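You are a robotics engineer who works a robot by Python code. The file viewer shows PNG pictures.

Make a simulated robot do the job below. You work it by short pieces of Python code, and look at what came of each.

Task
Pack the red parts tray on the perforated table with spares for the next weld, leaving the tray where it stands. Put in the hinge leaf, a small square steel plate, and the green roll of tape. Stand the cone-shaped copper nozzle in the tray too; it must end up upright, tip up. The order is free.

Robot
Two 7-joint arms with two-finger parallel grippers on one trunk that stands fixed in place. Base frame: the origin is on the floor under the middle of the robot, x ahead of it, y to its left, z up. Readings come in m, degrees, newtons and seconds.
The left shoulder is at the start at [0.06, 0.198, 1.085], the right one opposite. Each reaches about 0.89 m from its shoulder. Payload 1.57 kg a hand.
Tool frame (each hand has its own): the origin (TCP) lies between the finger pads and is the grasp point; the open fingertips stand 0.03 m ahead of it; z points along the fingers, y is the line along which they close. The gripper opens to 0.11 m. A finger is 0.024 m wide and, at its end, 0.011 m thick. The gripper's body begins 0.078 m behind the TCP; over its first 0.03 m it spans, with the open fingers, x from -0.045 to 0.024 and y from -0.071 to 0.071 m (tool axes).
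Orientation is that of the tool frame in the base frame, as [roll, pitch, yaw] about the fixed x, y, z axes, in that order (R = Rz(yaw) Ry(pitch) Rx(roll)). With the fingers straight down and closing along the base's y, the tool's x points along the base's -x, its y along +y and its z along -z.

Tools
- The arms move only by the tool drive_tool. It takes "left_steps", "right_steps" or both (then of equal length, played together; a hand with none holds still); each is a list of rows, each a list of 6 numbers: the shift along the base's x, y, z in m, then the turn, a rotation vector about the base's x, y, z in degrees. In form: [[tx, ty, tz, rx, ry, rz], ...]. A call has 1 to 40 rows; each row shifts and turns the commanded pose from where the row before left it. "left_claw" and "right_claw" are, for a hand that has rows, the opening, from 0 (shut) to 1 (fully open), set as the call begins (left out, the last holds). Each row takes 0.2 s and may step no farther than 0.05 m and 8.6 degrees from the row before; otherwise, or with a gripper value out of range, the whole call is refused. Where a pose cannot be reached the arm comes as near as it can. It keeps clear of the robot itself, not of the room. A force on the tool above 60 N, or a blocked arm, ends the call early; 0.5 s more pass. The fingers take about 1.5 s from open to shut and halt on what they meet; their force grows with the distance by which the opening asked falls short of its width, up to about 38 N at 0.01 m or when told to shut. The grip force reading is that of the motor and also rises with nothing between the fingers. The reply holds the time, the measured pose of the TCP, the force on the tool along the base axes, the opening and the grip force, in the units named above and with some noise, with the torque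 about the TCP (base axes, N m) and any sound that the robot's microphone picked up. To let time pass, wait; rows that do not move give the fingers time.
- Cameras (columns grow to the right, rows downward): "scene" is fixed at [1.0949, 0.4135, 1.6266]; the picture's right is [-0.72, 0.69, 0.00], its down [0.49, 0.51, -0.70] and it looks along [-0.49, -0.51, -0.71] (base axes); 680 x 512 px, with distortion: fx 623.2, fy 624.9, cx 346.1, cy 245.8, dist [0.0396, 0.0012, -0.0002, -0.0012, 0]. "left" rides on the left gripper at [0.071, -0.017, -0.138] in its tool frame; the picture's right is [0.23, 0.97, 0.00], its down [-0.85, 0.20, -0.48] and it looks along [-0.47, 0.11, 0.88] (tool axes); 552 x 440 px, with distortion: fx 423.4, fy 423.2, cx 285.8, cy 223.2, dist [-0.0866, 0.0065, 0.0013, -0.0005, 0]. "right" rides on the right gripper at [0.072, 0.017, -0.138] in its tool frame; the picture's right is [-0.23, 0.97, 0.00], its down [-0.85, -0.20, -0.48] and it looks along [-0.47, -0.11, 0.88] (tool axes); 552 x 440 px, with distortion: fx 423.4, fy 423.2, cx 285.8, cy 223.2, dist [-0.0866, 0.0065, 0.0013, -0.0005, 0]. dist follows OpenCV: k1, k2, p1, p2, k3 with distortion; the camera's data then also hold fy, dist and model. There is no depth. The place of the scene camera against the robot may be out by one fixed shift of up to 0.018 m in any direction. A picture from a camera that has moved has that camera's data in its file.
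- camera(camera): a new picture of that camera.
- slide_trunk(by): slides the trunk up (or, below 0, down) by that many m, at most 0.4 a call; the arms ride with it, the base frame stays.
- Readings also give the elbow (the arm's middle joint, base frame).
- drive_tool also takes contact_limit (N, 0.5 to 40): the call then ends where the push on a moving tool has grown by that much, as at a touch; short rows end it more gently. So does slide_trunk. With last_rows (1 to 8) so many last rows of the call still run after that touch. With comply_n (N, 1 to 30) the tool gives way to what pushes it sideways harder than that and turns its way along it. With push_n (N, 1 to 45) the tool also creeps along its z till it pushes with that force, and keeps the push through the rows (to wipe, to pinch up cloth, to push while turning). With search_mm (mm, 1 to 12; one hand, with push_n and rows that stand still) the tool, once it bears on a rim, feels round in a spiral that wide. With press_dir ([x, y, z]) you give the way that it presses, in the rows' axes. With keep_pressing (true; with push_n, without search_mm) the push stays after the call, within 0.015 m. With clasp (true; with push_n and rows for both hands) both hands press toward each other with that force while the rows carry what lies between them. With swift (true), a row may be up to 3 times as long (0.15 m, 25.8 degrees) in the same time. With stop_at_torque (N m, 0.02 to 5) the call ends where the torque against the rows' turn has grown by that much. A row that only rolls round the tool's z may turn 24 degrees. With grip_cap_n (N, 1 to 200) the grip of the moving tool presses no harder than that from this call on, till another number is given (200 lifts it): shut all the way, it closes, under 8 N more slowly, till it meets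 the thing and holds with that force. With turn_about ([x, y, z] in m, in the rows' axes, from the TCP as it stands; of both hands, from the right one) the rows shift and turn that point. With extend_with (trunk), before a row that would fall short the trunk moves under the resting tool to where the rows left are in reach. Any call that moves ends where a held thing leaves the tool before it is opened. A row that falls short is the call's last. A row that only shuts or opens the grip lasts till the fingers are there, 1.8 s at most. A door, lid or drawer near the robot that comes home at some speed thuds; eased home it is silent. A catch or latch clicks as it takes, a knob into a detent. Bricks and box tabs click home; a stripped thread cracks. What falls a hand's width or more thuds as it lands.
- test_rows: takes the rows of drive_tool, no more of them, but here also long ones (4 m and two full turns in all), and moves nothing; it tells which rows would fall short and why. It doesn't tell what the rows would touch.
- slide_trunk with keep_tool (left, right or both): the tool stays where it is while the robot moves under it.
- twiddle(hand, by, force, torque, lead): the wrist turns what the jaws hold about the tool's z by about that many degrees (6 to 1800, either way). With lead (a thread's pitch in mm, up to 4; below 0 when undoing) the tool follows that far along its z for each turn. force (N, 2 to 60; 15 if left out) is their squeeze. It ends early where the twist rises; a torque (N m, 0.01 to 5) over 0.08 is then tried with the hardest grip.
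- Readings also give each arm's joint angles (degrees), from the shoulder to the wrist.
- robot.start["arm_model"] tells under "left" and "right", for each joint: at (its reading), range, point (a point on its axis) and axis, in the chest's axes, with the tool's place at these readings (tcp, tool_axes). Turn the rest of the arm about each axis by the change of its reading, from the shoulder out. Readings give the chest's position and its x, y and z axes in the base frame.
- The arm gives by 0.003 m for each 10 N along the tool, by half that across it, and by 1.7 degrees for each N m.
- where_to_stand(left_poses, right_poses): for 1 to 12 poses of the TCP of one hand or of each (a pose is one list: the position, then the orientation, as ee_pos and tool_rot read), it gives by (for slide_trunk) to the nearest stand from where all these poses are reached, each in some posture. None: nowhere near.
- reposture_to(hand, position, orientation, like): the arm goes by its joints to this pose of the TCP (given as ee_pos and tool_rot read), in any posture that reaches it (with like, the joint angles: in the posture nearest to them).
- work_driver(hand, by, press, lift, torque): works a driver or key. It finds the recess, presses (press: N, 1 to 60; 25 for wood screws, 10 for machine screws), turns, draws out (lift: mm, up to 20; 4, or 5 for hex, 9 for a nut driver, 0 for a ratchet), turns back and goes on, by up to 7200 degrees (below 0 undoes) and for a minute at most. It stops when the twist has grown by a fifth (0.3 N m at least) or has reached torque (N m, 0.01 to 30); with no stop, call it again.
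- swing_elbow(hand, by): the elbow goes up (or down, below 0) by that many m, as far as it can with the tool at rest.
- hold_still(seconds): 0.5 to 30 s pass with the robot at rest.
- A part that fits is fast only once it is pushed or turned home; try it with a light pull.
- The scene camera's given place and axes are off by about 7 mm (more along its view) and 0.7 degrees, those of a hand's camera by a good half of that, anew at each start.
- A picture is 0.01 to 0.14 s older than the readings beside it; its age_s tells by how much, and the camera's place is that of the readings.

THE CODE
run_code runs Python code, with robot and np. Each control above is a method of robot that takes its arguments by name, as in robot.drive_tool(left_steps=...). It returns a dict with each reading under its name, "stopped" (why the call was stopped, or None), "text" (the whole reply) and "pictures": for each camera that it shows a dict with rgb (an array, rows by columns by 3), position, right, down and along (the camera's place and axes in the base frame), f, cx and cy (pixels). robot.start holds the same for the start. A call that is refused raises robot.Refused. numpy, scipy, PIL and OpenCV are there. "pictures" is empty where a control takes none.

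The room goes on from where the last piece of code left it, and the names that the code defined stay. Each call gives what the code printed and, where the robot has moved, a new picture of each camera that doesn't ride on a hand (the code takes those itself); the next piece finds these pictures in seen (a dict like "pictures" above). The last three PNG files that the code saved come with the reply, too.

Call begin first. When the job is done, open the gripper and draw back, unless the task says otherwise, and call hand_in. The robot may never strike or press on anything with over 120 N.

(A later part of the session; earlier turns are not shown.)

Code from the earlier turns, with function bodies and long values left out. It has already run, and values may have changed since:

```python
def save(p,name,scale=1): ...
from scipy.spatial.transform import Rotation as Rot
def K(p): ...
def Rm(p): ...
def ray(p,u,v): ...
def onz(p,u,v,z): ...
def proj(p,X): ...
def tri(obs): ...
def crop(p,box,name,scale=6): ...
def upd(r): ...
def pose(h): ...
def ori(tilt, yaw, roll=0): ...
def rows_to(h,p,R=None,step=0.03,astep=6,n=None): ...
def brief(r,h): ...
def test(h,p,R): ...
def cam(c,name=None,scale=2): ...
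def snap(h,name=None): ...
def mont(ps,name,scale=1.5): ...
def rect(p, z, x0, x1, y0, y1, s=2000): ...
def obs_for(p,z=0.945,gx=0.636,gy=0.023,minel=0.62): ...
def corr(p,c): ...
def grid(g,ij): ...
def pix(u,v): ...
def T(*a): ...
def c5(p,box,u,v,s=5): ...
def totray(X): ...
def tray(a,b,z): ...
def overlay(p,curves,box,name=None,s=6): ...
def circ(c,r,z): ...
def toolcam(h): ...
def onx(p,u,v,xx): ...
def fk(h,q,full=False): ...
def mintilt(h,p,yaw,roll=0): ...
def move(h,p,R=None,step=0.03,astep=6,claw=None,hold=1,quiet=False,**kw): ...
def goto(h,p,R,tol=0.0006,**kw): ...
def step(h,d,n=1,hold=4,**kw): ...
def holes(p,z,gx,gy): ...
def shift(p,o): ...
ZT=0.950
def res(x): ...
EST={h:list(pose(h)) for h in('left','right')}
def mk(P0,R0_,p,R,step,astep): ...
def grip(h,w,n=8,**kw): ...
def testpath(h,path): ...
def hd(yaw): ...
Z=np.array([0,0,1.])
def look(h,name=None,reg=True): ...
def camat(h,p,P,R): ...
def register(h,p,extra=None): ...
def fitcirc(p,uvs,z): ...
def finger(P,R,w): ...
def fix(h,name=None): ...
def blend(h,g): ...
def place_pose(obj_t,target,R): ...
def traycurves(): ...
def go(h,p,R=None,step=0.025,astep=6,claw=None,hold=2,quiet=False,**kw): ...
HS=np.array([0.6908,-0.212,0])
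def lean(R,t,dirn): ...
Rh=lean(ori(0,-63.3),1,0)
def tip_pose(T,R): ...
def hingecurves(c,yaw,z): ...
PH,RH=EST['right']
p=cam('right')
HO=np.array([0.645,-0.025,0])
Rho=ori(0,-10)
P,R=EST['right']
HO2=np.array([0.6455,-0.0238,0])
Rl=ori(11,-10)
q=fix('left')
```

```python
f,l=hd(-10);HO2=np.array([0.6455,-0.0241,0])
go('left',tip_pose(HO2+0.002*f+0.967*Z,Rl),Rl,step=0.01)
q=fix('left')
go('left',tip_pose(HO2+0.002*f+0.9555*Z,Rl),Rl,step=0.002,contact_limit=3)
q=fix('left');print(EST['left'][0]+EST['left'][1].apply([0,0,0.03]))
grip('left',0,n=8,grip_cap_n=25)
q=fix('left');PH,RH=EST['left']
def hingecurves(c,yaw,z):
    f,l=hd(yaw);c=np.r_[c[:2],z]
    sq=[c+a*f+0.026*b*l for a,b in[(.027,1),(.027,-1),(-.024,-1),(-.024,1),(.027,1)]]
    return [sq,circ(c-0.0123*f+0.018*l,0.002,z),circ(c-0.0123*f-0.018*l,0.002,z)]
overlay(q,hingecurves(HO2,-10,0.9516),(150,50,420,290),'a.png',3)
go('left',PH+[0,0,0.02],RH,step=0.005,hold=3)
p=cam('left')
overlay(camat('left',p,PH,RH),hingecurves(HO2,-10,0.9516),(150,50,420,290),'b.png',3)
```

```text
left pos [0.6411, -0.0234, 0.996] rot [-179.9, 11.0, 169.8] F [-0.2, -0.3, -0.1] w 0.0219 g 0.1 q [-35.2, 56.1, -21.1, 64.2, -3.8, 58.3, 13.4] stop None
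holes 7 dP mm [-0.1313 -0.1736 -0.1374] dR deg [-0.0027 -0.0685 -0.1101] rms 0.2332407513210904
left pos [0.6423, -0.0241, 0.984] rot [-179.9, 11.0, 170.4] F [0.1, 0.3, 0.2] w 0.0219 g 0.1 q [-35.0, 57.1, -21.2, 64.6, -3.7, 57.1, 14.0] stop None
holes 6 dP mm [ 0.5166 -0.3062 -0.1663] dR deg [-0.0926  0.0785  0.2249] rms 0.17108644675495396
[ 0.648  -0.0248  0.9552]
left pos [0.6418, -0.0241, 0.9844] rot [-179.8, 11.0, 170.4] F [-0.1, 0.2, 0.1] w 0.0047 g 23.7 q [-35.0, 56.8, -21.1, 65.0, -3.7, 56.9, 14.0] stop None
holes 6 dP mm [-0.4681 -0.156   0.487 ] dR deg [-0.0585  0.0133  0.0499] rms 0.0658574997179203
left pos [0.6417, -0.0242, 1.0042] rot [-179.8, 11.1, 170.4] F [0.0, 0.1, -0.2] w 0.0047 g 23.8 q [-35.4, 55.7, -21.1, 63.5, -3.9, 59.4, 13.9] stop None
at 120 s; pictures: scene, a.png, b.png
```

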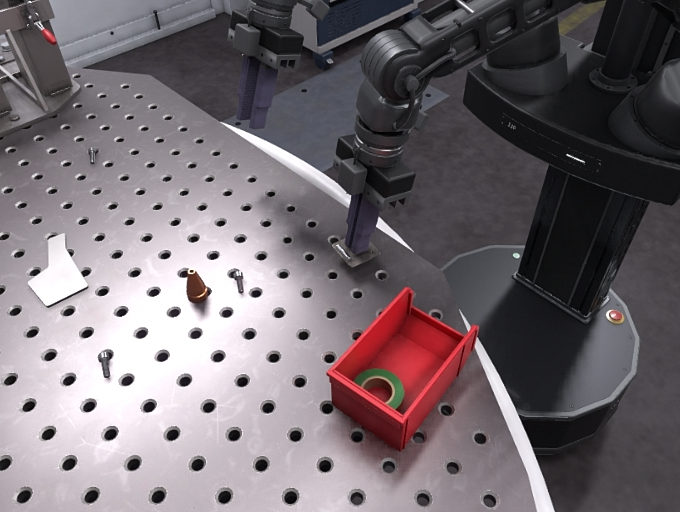

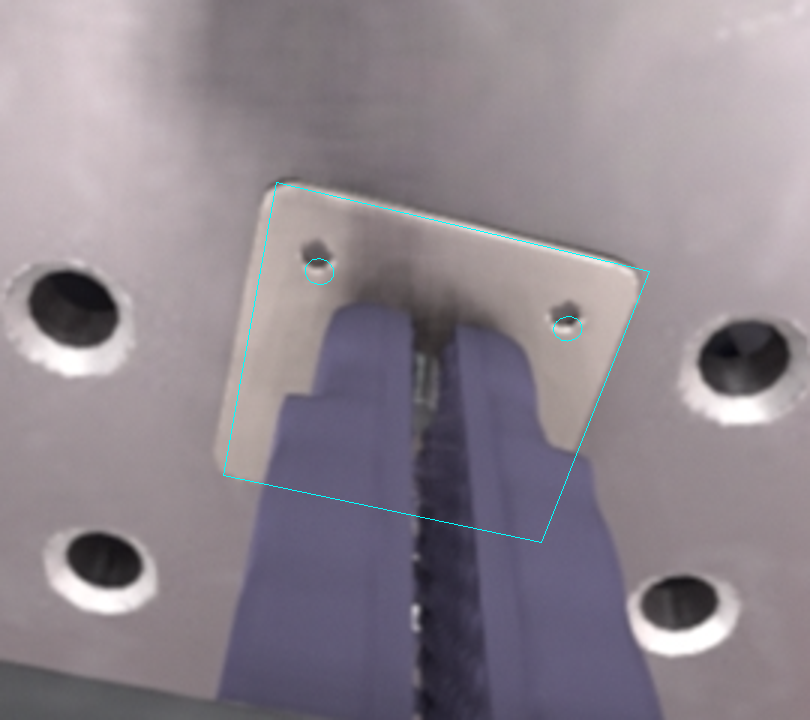

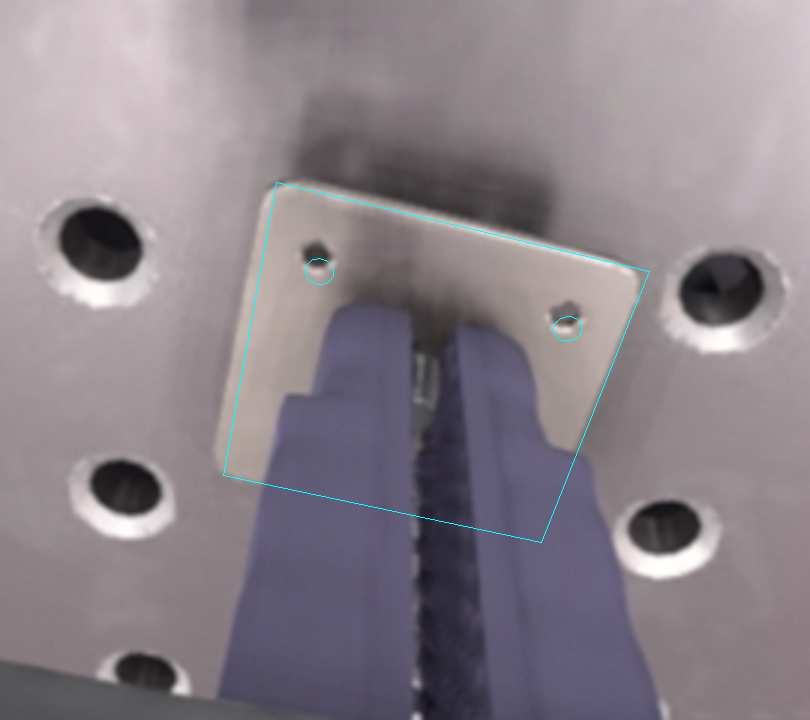

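```python
qh=camat('left',p,PH,RH)
h1=onz(qh,150+317/3-.5,50+258/3-.5,0.9516);h2=onz(qh,150+566/3-.5,50+319/3-.5,0.9516)
e1=onz(qh,150+240/3-.5,50+320/3-.5,0.9516);e2=onz(qh,150+612/3-.5,50+365/3-.5,0.9516);e3=onz(qh,150+450/3-.5,50+219/3-.5,0.9516);e4=onz(qh,150+250/3-.5,50+480/3-.5,0.9516);e5=onz(qh,150+217/3-.5,50+440/3-.5,0.9516)
yw=np.degrees(np.arctan2(*(h2-h1)[[1,0]]))-90;f,l=hd(yw);c=(h1+h2)/2+0.0135*f
print(yw,c,[((e-c)@f,(e-c)@l) for e in(e1,e2,e3,e4,e5)])
hin_t=RH.inv().apply(np.r_[c[:2],ZT]-PH)
Rhp=Rot.from_euler('z',8.5-yw,degrees=True)*RH
testpath('left',[(place_pose(hin_t,[0.615,-0.01,1.04],RH),RH),(place_pose(hin_t,tray(-0.19,0,1.04),Rhp),Rhp),(place_pose(hin_t,tray(-0.17,0,1.005),Rhp),Rhp),(place_pose(hin_t,tray(-0.108,-0.005,1.0),Rhp),Rhp),(place_pose(hin_t,tray(-0.105,-0.016,0.95),Rhp),Rhp)])
go('left',place_pose(hin_t,[0.615,-0.01,1.04],RH),RH,step=0.015)
go('left',place_pose(hin_t,tray(-0.19,0,1.04),Rhp),Rhp,step=0.015,astep=4)
go('left',place_pose(hin_t,tray(-0.17,0,1.005),Rhp),Rhp,step=0.01)
q=fix('left')
P,R=EST['left'];hc=P+R.apply(hin_t);print(totray(hc))
overlay(q,traycurves()+hingecurves(hc,8.5,hc[2]+0.0016),(0,0,552,330),'a.png',2)
```

```text
-10.834043416464112 [ 0.6448 -0.0249  0.9516] [(np.float64(-0.0008420158764841525), np.float64(-0.026725898164468787)), (np.float64(-0.008023685007067688), np.float64(0.026805189960073333)), (np.float64(-0.02402920191688303), np.float64(-0.0018378846669270899)), (np.float64(0.027584971714570285), np.float64(-0.020498035920135473)), (np.float64(0.02125956058537032), np.float64(-0.026734396973754643))]
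6 every row is in reach
left pos [0.6119, -0.0085, 1.0756] rot [-179.8, 11.0, 170.5] F [0.1, -0.2, -1.1] w 0.0047 g 23.3 q [-39.2, 45.4, -22.1, 69.5, -5.7, 64.3, 14.5] stop None
left pos [0.6381, 0.1451, 1.075] rot [-179.7, 11.0, -170.3] F [-0.1, 0.5, -0.8] w 0.0047 g 22.9 q [-31.3, 40.0, -30.4, 72.6, -4.0, 63.2, 17.7] stop None
left pos [0.6579, 0.1485, 1.0395] rot [-179.7, 11.0, -170.3] F [0.6, -0.2, -0.3] w 0.0047 g 23.5 q [-27.7, 44.9, -29.2, 69.7, -2.6, 60.6, 16.5] stop None
holes 7 dP mm [-0.2694  0.9319 -0.142 ] dR deg [-0.1781 -0.0133 -0.0041] rms 0.1698574362968884
[-0.17    0.0009  1.0048]
at 126 s; pictures: scene, a.png
```

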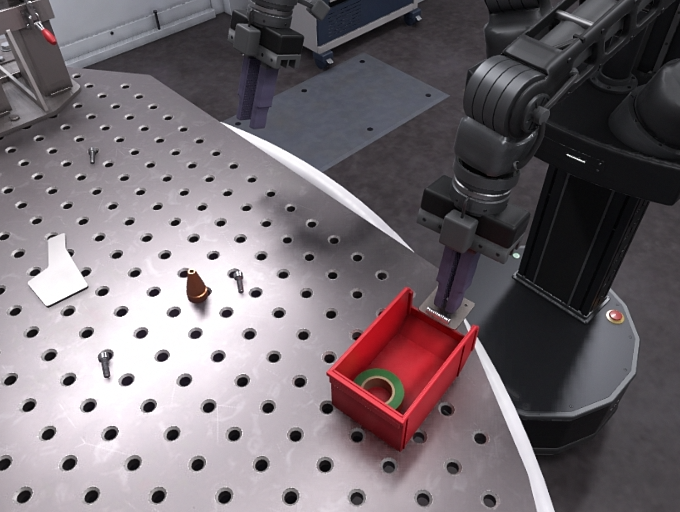

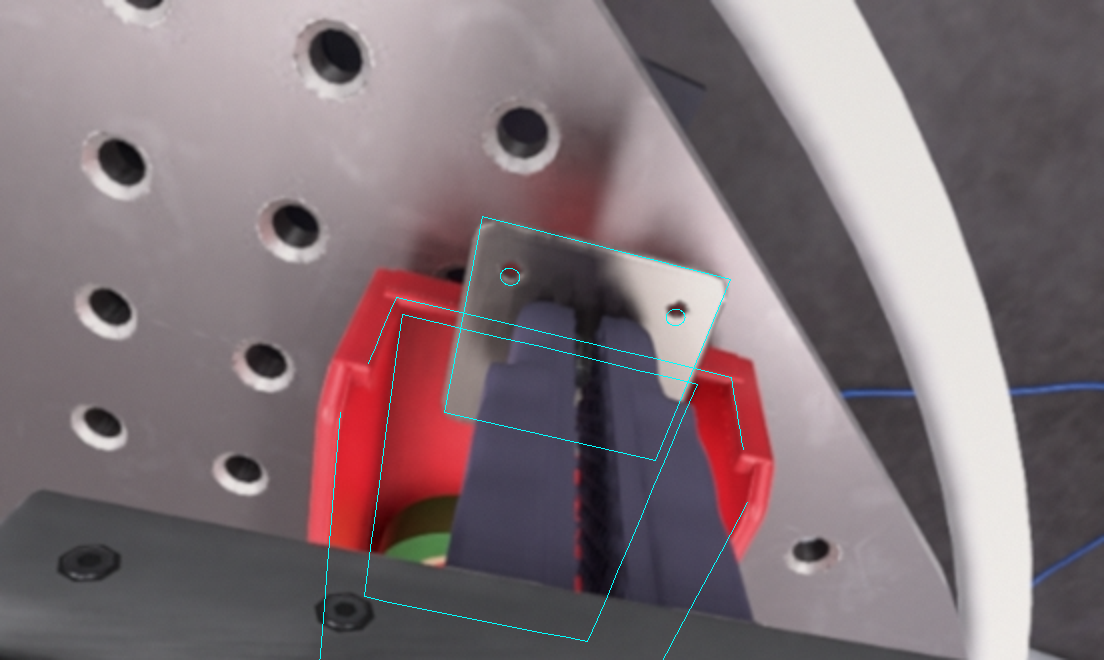

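```python
go('left',place_pose(hin_t,tray(-0.106,-0.003,1.002),Rhp),Rhp,step=0.008)
go('left',place_pose(hin_t,tray(-0.105,-0.013,0.962),Rhp),Rhp,step=0.004,contact_limit=3)
q=fix('left')
P,R=EST['left'];hc=P+R.apply(hin_t);print(totray(hc))
overlay(q,traycurves()+hingecurves(hc,8.5,hc[2]+0.0016),(0,0,552,330),'a.png',2);save(q,'b.png',2)
```

```text
left pos [0.7183, 0.1531, 1.038] rot [-180.0, 11.2, -170.4] F [0.2, -0.1, -1.0] w 0.0047 g 23.5 q [-18.4, 60.5, -26.5, 40.0, 0.2, 72.9, 14.1] stop None
left pos [0.723, 0.1434, 0.9976] rot [179.9, 11.2, -170.4] F [0.4, 0.3, -1.2] w 0.0047 g 23.8 q [-18.4, 62.8, -26.1, 43.0, 0.2, 67.8, 15.2] stop None
holes 3 dP mm [ 0.0057 -0.335   0.2527] dR deg [-0.0088 -0.0022 -0.0612] rms 0.06957186557007197
[-0.1051 -0.0135  0.9623]
at 131 s; pictures: scene, a.png, b.png
```

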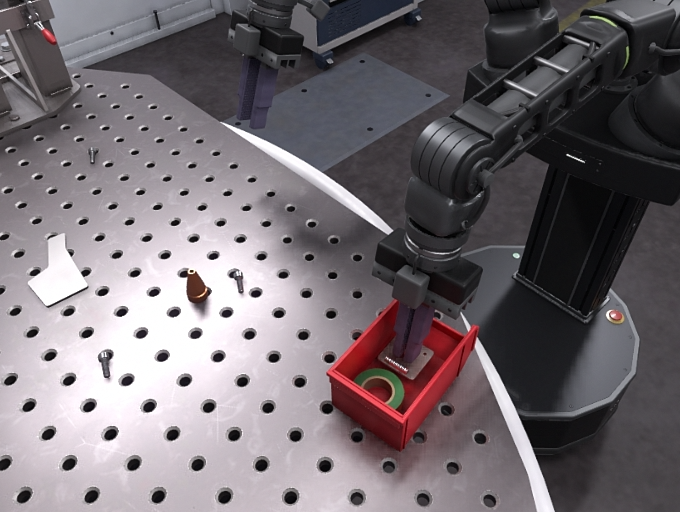

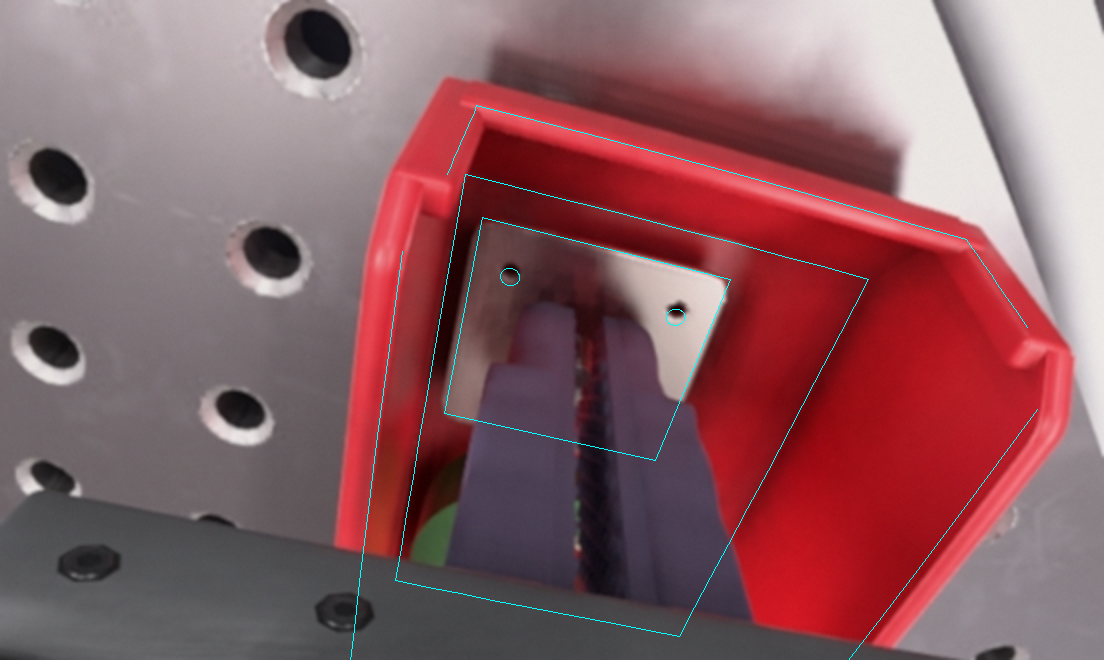

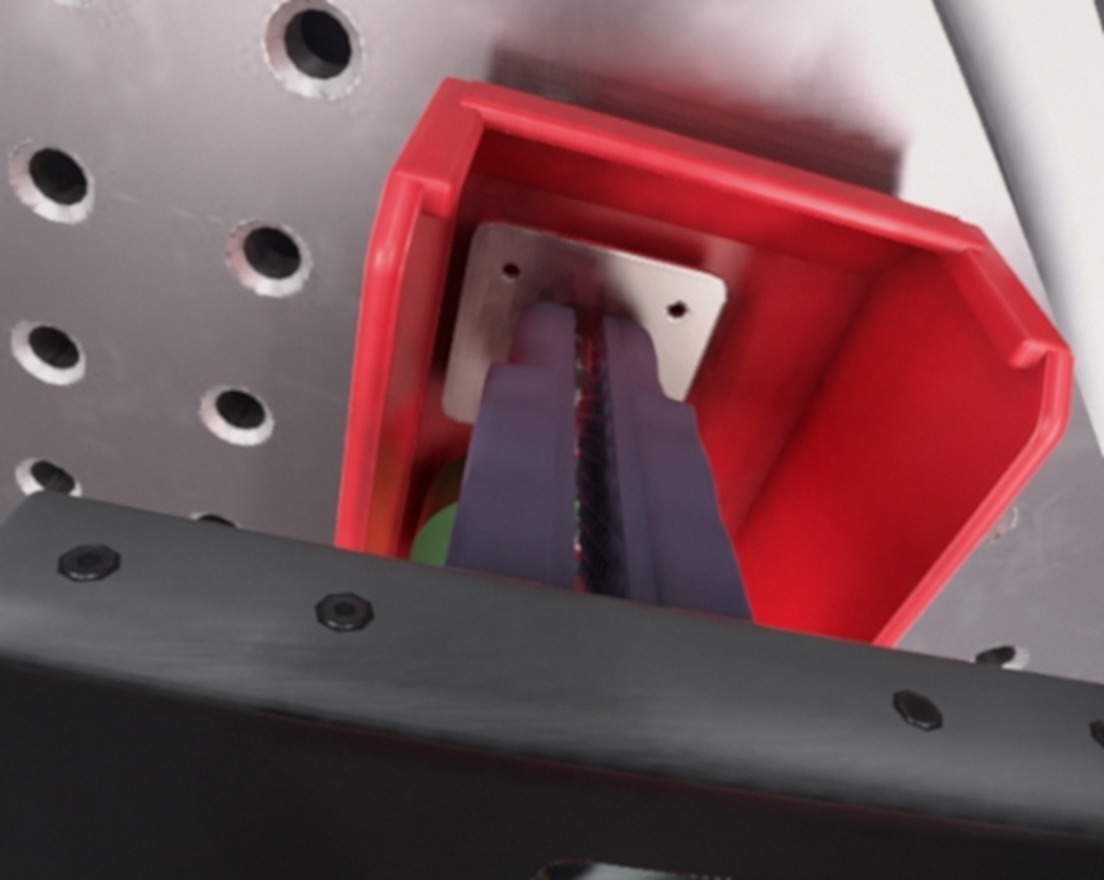

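```python
go('left',place_pose(hin_t,tray(-0.1045,-0.0167,0.957),Rhp),Rhp,step=0.0015,contact_limit=2.5)
go('left',place_pose(hin_t,tray(-0.1045,-0.0167,0.949),Rhp),Rhp,step=0.001,contact_limit=2.5)
q=fix('left')
P,R=EST['left'];hc=P+R.apply(hin_t);print(totray(hc))
overlay(q,traycurves()+hingecurves(hc,8.5,hc[2]+0.0016),(0,0,552,330),'a.png',2)
```

```text
left pos [0.724, 0.1396, 0.991] rot [179.9, 11.2, -170.4] F [-1.4, 0.2, -0.6] w 0.0047 g 23.1 q [-18.3, 63.6, -26.0, 42.5, 0.2, 67.6, 15.5] stop None
left pos [0.7238, 0.1417, 0.987] rot [179.9, 11.2, -170.4] F [0.2, 0.5, -0.1] w 0.0047 g 23.7 q [-18.2, 63.5, -25.9, 43.2, 0.2, 66.8, 15.4] stop stopped in row 7 (left hand): the force on the tool changed by as much as was asked; the commanded pose now lies on the row's line, as far along as the tool got
holes 2 dP mm [0.5617 0.3598 0.5582] dR deg [-0.0131 -0.0477  0.0091] rms 0.06572055178175577
[-0.1039 -0.0164  0.9524]
at 135 s; pictures: scene, a.png
```

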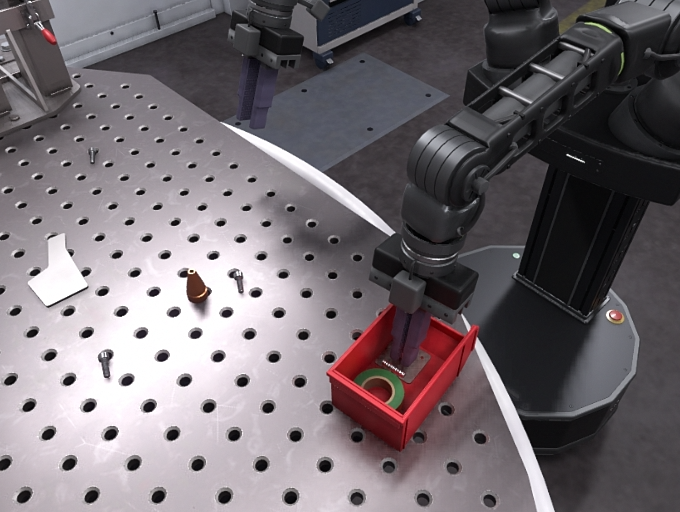

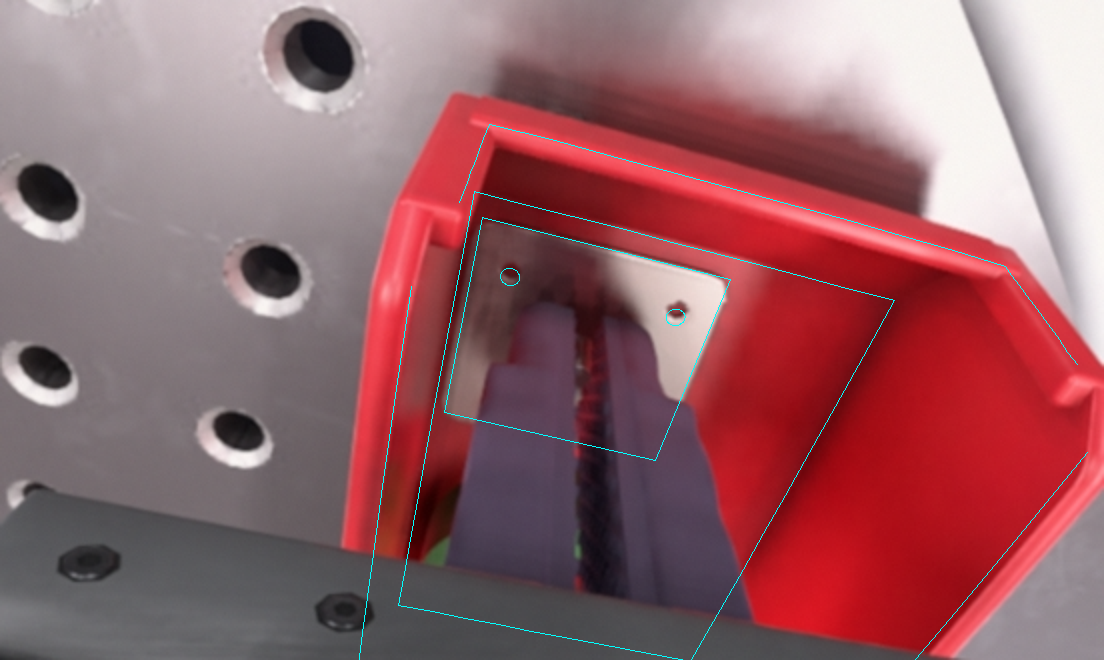

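```python
grip('left',0.013,n=6)
P,R=EST['left'];go('left',P+0.018*Z,R,step=0.003,contact_limit=3)
go('left',tray(-0.125,0,1.04),ori(13,8.5),step=0.01)
go('left',tray(-0.17,0.01,1.095),ori(15,8.5),step=0.015)
grip('left',0.11,n=8)
q=fix('left');qT=q
overlay(q,traycurves()+hingecurves(hc,8.5,0.954)+[circ(tray(-0.037,-0.0085,0),0.031,0.9715),circ(tray(-0.098,0.028,0),0.014,0.9525)],(100,0,452,300),'a.png',3)
```

```text
left pos [0.7245, 0.1418, 0.9882] rot [179.9, 11.2, -170.4] F [0.2, 0.4, -0.4] w 0.0128 g 0.0 q [-18.1, 63.8, -25.9, 42.7, 0.2, 67.1, 15.4] stop None
left pos [0.7249, 0.1403, 1.0061] rot [179.9, 11.2, -170.4] F [0.4, -0.1, 1.3] w 0.0128 g 0.0 q [-18.3, 63.3, -25.9, 40.7, 0.1, 69.7, 15.4] stop None
left pos [0.7042, 0.1553, 1.039] rot [-180.0, 12.8, -171.4] F [0.9, 0.2, -0.6] w 0.0128 g 0.0 q [-21.9, 53.4, -27.0, 53.4, -1.7, 65.5, 14.0] stop None
left pos [0.6568, 0.1583, 1.0949] rot [179.7, 14.9, -171.4] F [-0.3, -0.3, 0.4] w 0.0128 g 0.0 q [-30.1, 39.7, -29.8, 69.4, -6.0, 62.5, 16.5] stop None
left pos [0.6573, 0.1561, 1.0959] rot [179.9, 14.8, -171.4] F [0.4, -0.5, -1.6] w 0.1097 g 0.0 q [-29.9, 39.8, -29.6, 69.2, -5.9, 62.7, 16.5] stop None
holes 8 dP mm [-0.9412 -0.5125  0.6134] dR deg [0.0158 0.1303 0.0862] rms 0.18181684526150738
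at 145 s; pictures: scene, a.png
```

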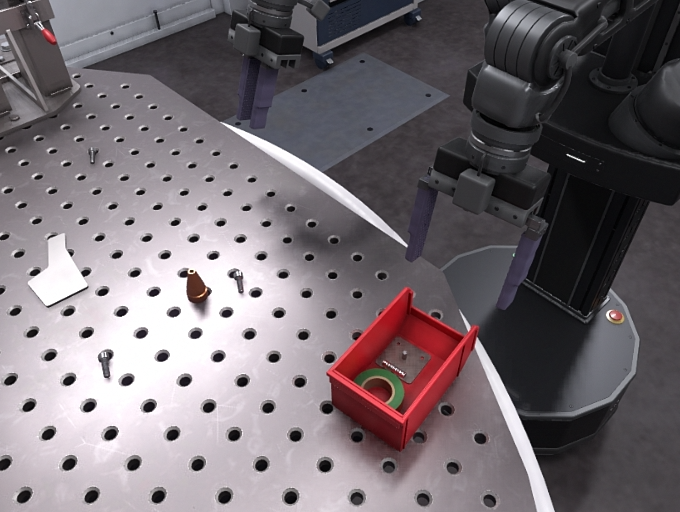

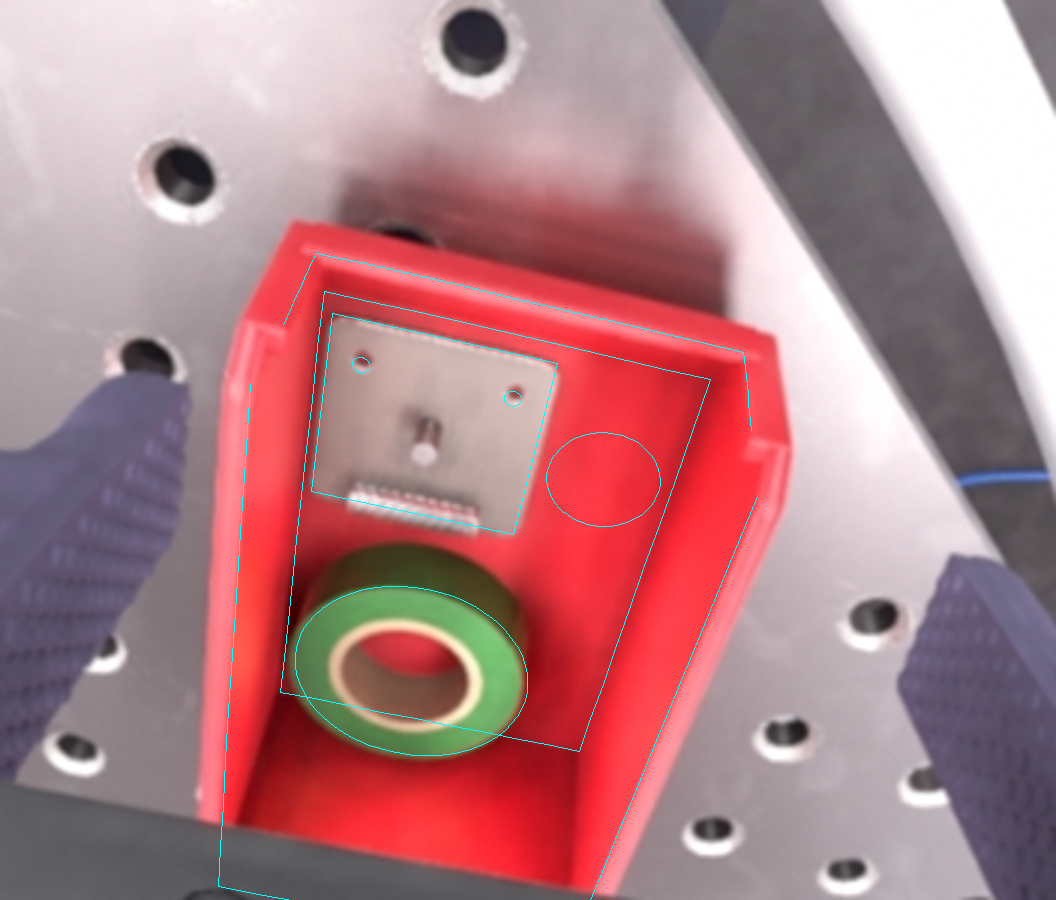

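```python
go('left',[0.60,0.25,1.11],ori(18,5))
N=np.array([0.8524,-0.1279,0]);Rn=ori(38,4);f,l=hd(4)
def corner_pose(C,R): return np.array(C)-R.apply([0.012,0,0.03])
Pn=corner_pose(N-0.001*f+0.952*Z,Rn);print(Pn)
NO=np.array([0.667,-0.002,0]);Rno=ori(38,15)
testpath('right',[(Pn-0.06*f+0.07*Z,Rn),(Pn-0.02*f+0.025*Z,Rn),(Pn,Rn),(Pn+0.015*Z,Rn),(Pn-0.03*f+0.05*Z,Rn),(corner_pose(NO+0.99*Z,Rno),Rno),(corner_pose(NO+0.95*Z,Rno),Rno)])
go('right',Pn-0.06*f+0.07*Z,Rn,claw=0.046/0.11)
q=fix('right')
go('right',Pn-0.022*f+0.025*Z,Rn,step=0.01)
q=fix('right')
def nozcurves(c,z): return [circ(c,0.014,z),circ(c,0.014,z+0.012),circ(c,0.005,z+0.0498)]
overlay(q,nozcurves(N,ZT)+finger(*EST['right'],0.046),(130,50,430,330),'a.png',4)
```

```text
left pos [0.5997, 0.2498, 1.1095] rot [180.0, 17.9, -175.0] F [0.2, 0.1, 0.3] w 0.1097 g 0.0 q [-28.9, 21.5, -32.4, 89.3, -11.5, 54.0, 7.2] stop None
[ 0.8424 -0.1286  0.983 ]
11 every row is in reach
right pos [0.7815, -0.1338, 1.0534] rot [-179.9, 37.8, -176.2] F [0.0, -1.3, 0.0] w 0.0459 g 0.0 q [-20.4, 49.5, -20.7, 64.5, -9.5, 32.4, 7.4] stop None
holes 6 dP mm [-2.2481 -0.409   0.3175] dR deg [-0.0133  0.0621 -0.0786] rms 0.0697795631191183
right pos [0.8219, -0.1294, 1.0075] rot [-179.9, 37.9, -176.1] F [-0.2, 0.1, 0.0] w 0.0459 g 0.1 q [-14.9, 62.1, -18.1, 48.3, -7.8, 35.2, 5.7] stop None
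holes 3 dP mm [ 0.4738  0.3536 -0.6405] dR deg [0.0529 0.0108 0.0104] rms 0.11553768131109536
at 151 s; pictures: scene, a.png
```

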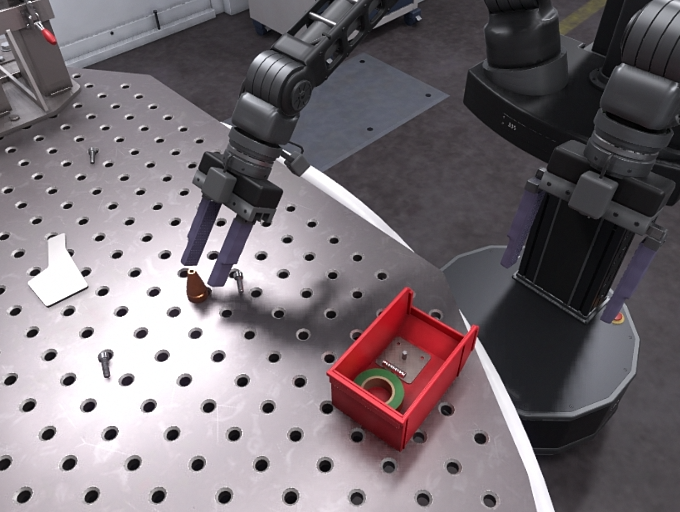

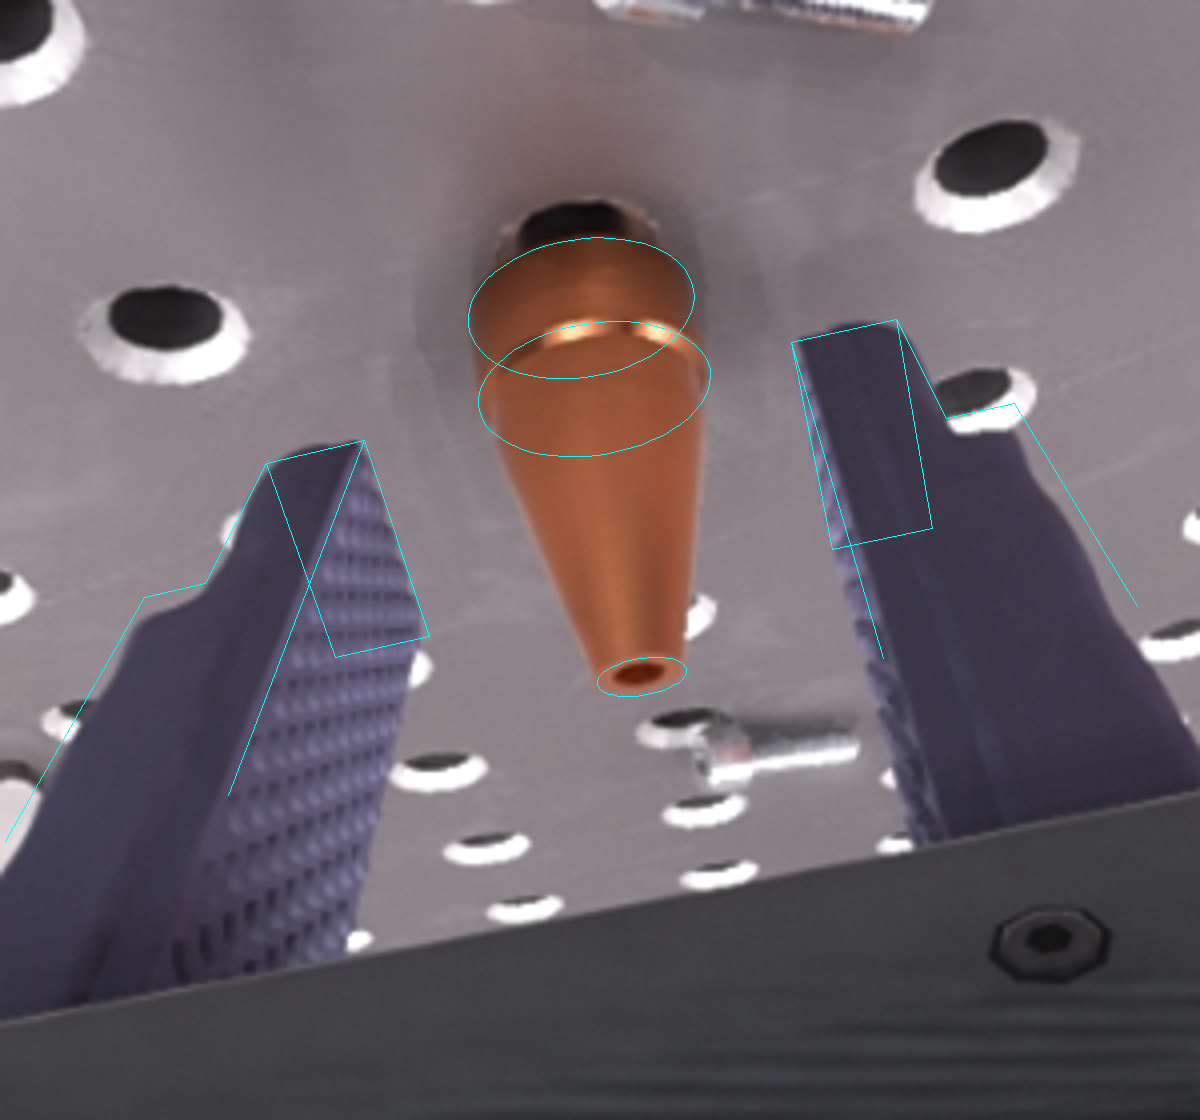

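```python
N=np.array([0.8524,-0.1281,0]);Pn=corner_pose(N-0.001*f+0.9518*Z,Rn)
go('right',Pn+0.008*Z,Rn,step=0.005)
q=fix('right');print(EST['right'][0]-Pn)
go('right',Pn,Rn,step=0.0015,contact_limit=3)
q=fix('right');print(EST['right'][0]-Pn)
overlay(q,nozcurves(N,ZT)+finger(*EST['right'],0.046),(130,80,430,330),'a.png',4)
```

```text
right pos [0.8457, -0.1288, 0.9906] rot [-179.9, 37.8, -176.2] F [-1.0, 0.3, -0.8] w 0.0459 g 0.0 q [-11.4, 71.4, -16.7, 32.7, -7.0, 40.8, 4.3] stop None
holes 3 dP mm [ 1.1225  0.6511 -0.1794] dR deg [0.0632 0.0023 0.0178] rms 0.11479419421266603
[0.0015 0.0007 0.0078]
right pos [0.8445, -0.1286, 0.9826] rot [-179.9, 37.8, -176.2] F [-0.1, -0.1, 0.8] w 0.0459 g 0.0 q [-11.4, 71.0, -16.8, 34.6, -7.0, 39.3, 4.3] stop None
holes 2 dP mm [ 0.1342 -0.6906  0.4816] dR deg [ 0.0057 -0.0052 -0.0131] rms 0.027594086429206115
[ 0.0003 -0.0007  0.0005]
at 155 s; pictures: scene, a.png
```

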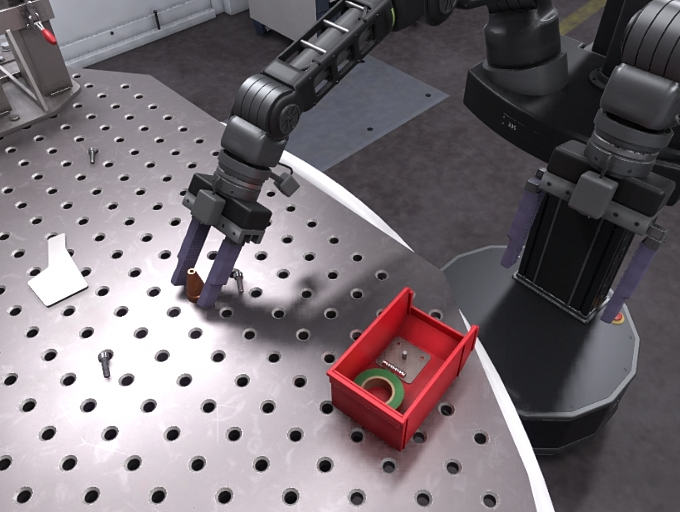

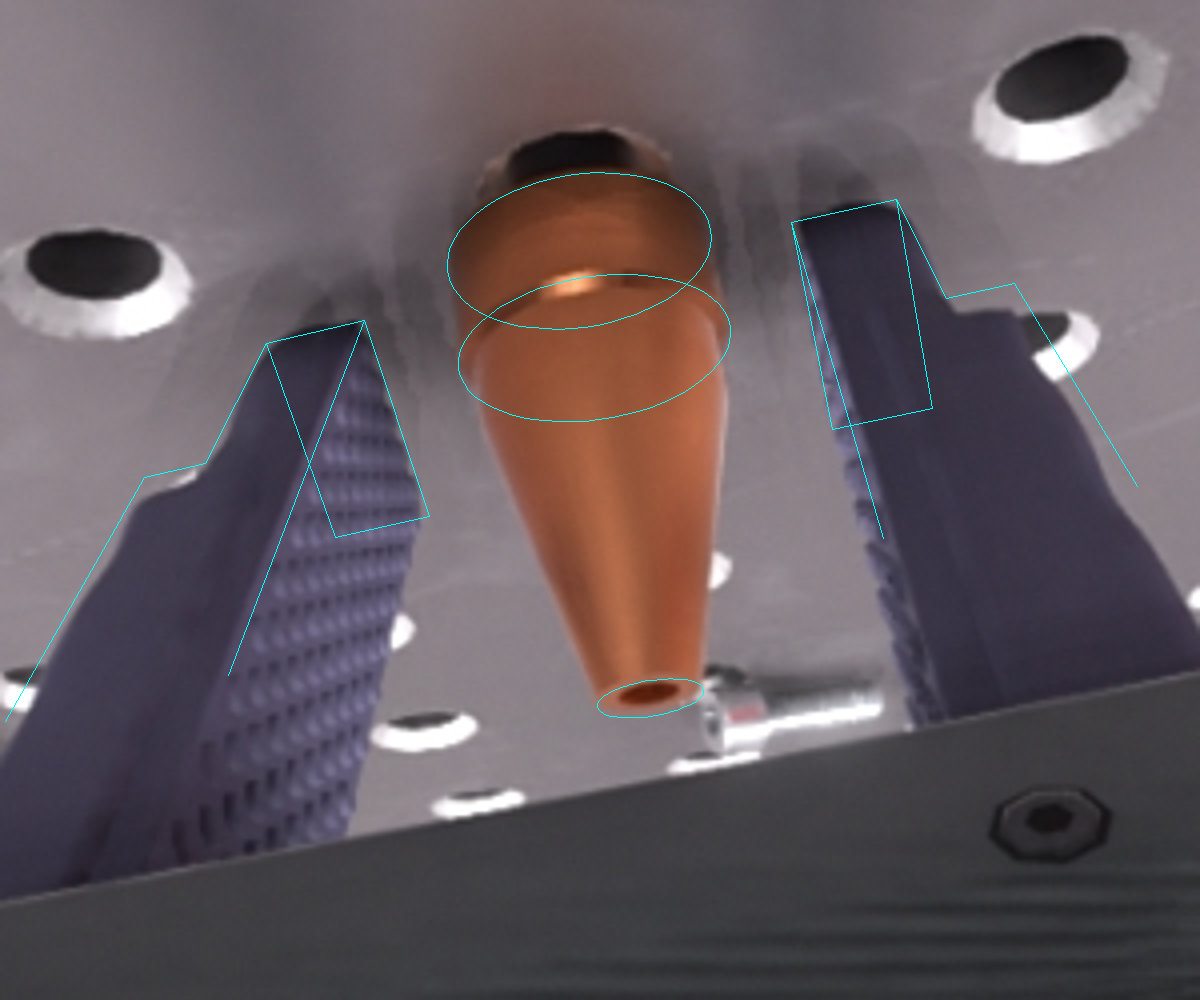

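```python
go('right',Pn,Rn,quiet=True)
grip('right',0.033,n=4)
grip('right',0,n=8,grip_cap_n=15)
q=fix('right');PN,RN=EST['right']
overlay(q,nozcurves(N,ZT),(170,90,390,300),'a.png',4)
go('right',PN+0.012*Z-0.003*f,RN,step=0.003,hold=4)
p=cam('right')
overlay(camat('right',p,PN,RN),nozcurves(N,ZT),(170,90,390,300),'b.png',4)
```

```text
right pos [0.8423, -0.1276, 0.982] rot [-179.4, 38.1, -175.4] F [-0.8, 0.2, -0.5] w 0.0327 g 0.0 q [-11.6, 70.7, -16.8, 35.7, -7.2, 38.4, 4.0] stop None
right pos [0.8422, -0.1275, 0.9822] rot [-179.8, 38.2, -175.6] F [0.4, 0.4, 0.4] w 0.0271 g 13.1 q [-11.6, 70.3, -16.6, 36.4, -7.1, 37.8, 3.9] stop None
holes 2 dP mm [-0.3161  0.3597 -0.5063] dR deg [-0.1145  0.0561  0.1358] rms 0.11332378937188631
right pos [0.8394, -0.1272, 0.9944] rot [-179.8, 38.2, -175.6] F [0.4, -0.9, 0.1] w 0.0271 g 12.7 q [-12.3, 68.4, -16.8, 38.1, -7.3, 38.1, 4.1] stop None
at 162 s; pictures: scene, a.png, b.png
```

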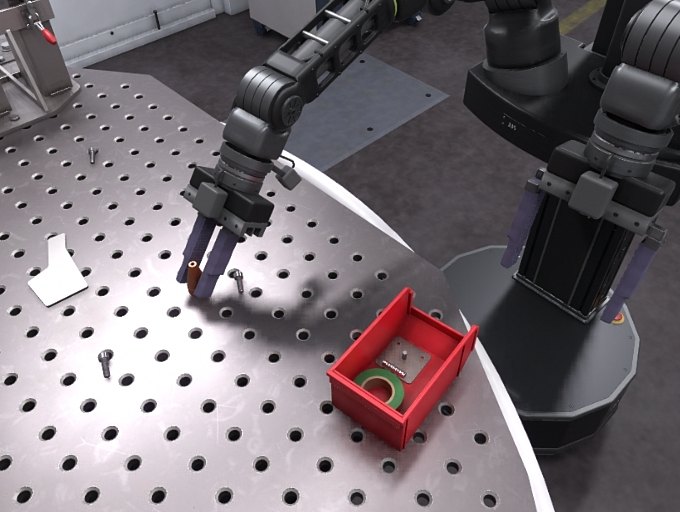

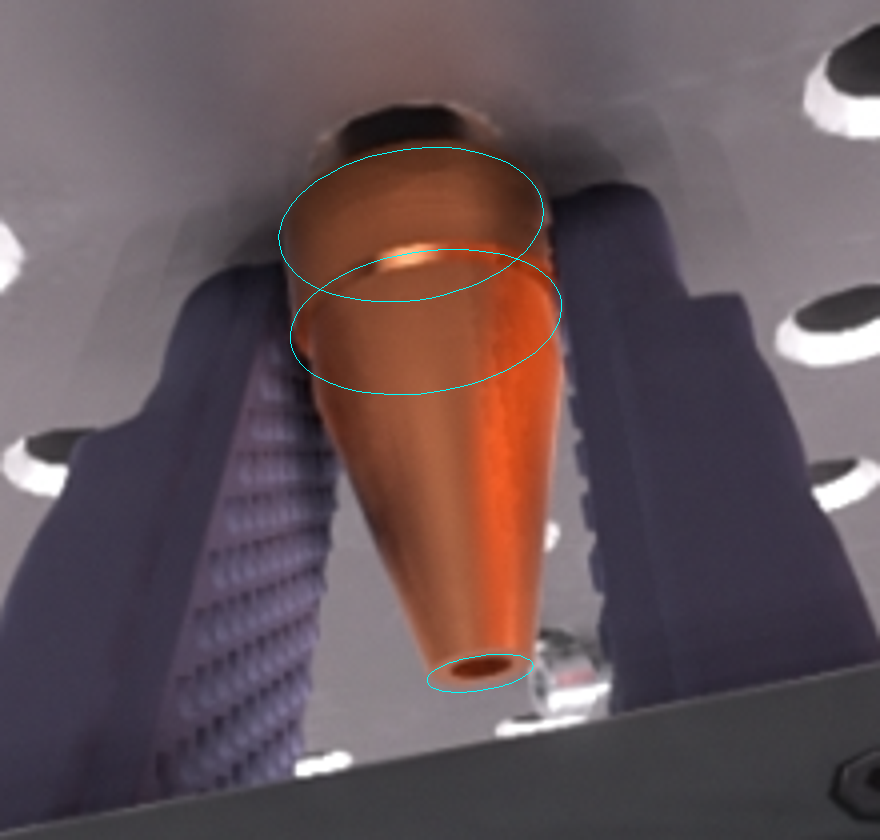

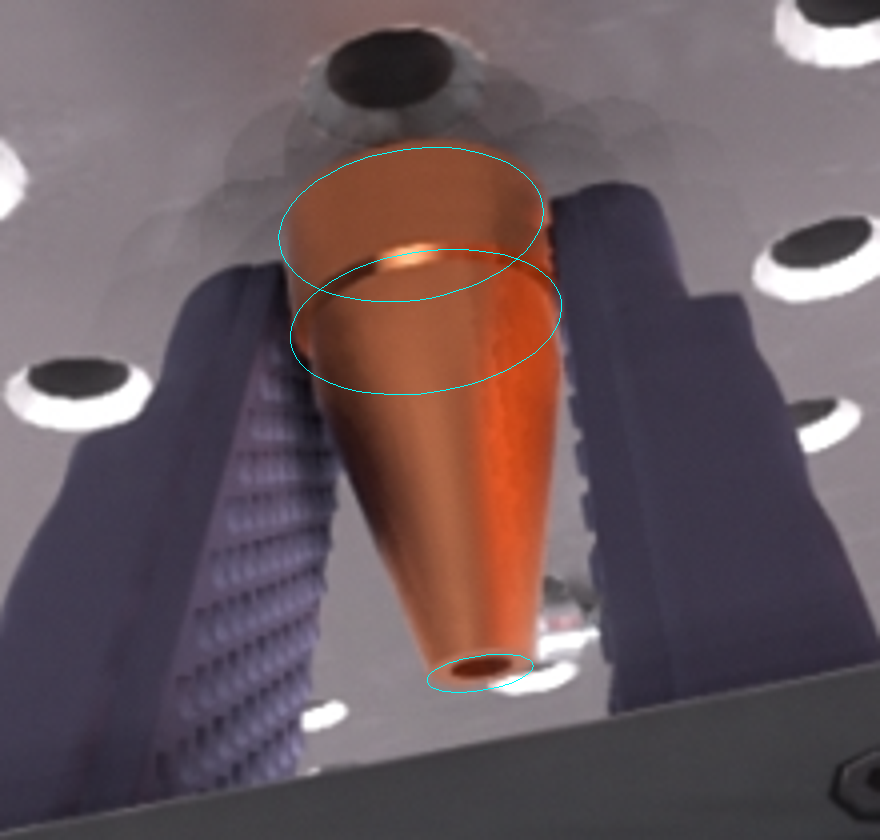

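```python
noz_t=RN.inv().apply(np.r_[N[:2],ZT]-PN)
Rno=Rot.from_euler('z',10,degrees=True)*RN
go('right',PN+0.035*Z-0.015*f,RN,step=0.006)
go('right',place_pose(noz_t,NO+0.98*Z,Rno),Rno,step=0.012,astep=3)
q=fix('right')
go('right',place_pose(noz_t,NO+0.956*Z,Rno),Rno,step=0.004)
q=fix('right')
go('right',place_pose(noz_t,NO+0.947*Z,Rno),Rno,step=0.001,contact_limit=2.5)
q=fix('right');P,R=EST['right'];nc=P+R.apply(noz_t);print(nc)
overlay(q,nozcurves(nc,nc[2]),(170,90,390,300),'a.png',4)
```

```text
right pos [0.8272, -0.1292, 1.0162] rot [-179.8, 38.2, -175.6] F [0.2, 0.3, -0.5] w 0.0271 g 12.9 q [-14.4, 62.7, -17.5, 45.4, -7.8, 36.9, 4.7] stop None
right pos [0.6551, -0.0034, 1.0116] rot [-179.3, 38.0, -166.0] F [0.6, -0.3, -0.8] w 0.0271 g 12.4 q [-43.8, 41.8, -29.6, 96.9, -14.7, 14.9, 18.8] stop None
holes 6 dP mm [-1.2902  1.1106  0.3313] dR deg [-0.1349  0.0258 -0.194 ] rms 0.29339454181202085
right pos [0.6573, -0.0041, 0.9872] rot [-179.8, 38.3, -165.6] F [-0.6, -0.4, -0.1] w 0.0271 g 12.8 q [-42.0, 44.1, -28.8, 97.7, -14.5, 10.9, 18.5] stop None
holes 3 dP mm [ 0.3804  0.2868 -0.4121] dR deg [-0.0265 -0.0133 -0.0253] rms 0.2735602141830602
right pos [0.6575, -0.0057, 0.9825] rot [179.8, 37.9, -165.8] F [0.2, 0.3, 0.5] w 0.0271 g 12.3 q [-41.0, 44.3, -27.9, 97.6, -14.3, 10.7, 18.1] stop stopped in row 10 (right hand): the force on the tool changed by as much as was asked; the commanded pose now lies on the row's line, as far along as the tool got
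holes 3 dP mm [ 0.3231 -0.7694 -0.0234] dR deg [ 0.0514 -0.0074 -0.107 ] rms 0.2093572898553134
[ 0.6675 -0.0028  0.9502]
at 172 s; pictures: scene, a.png
```

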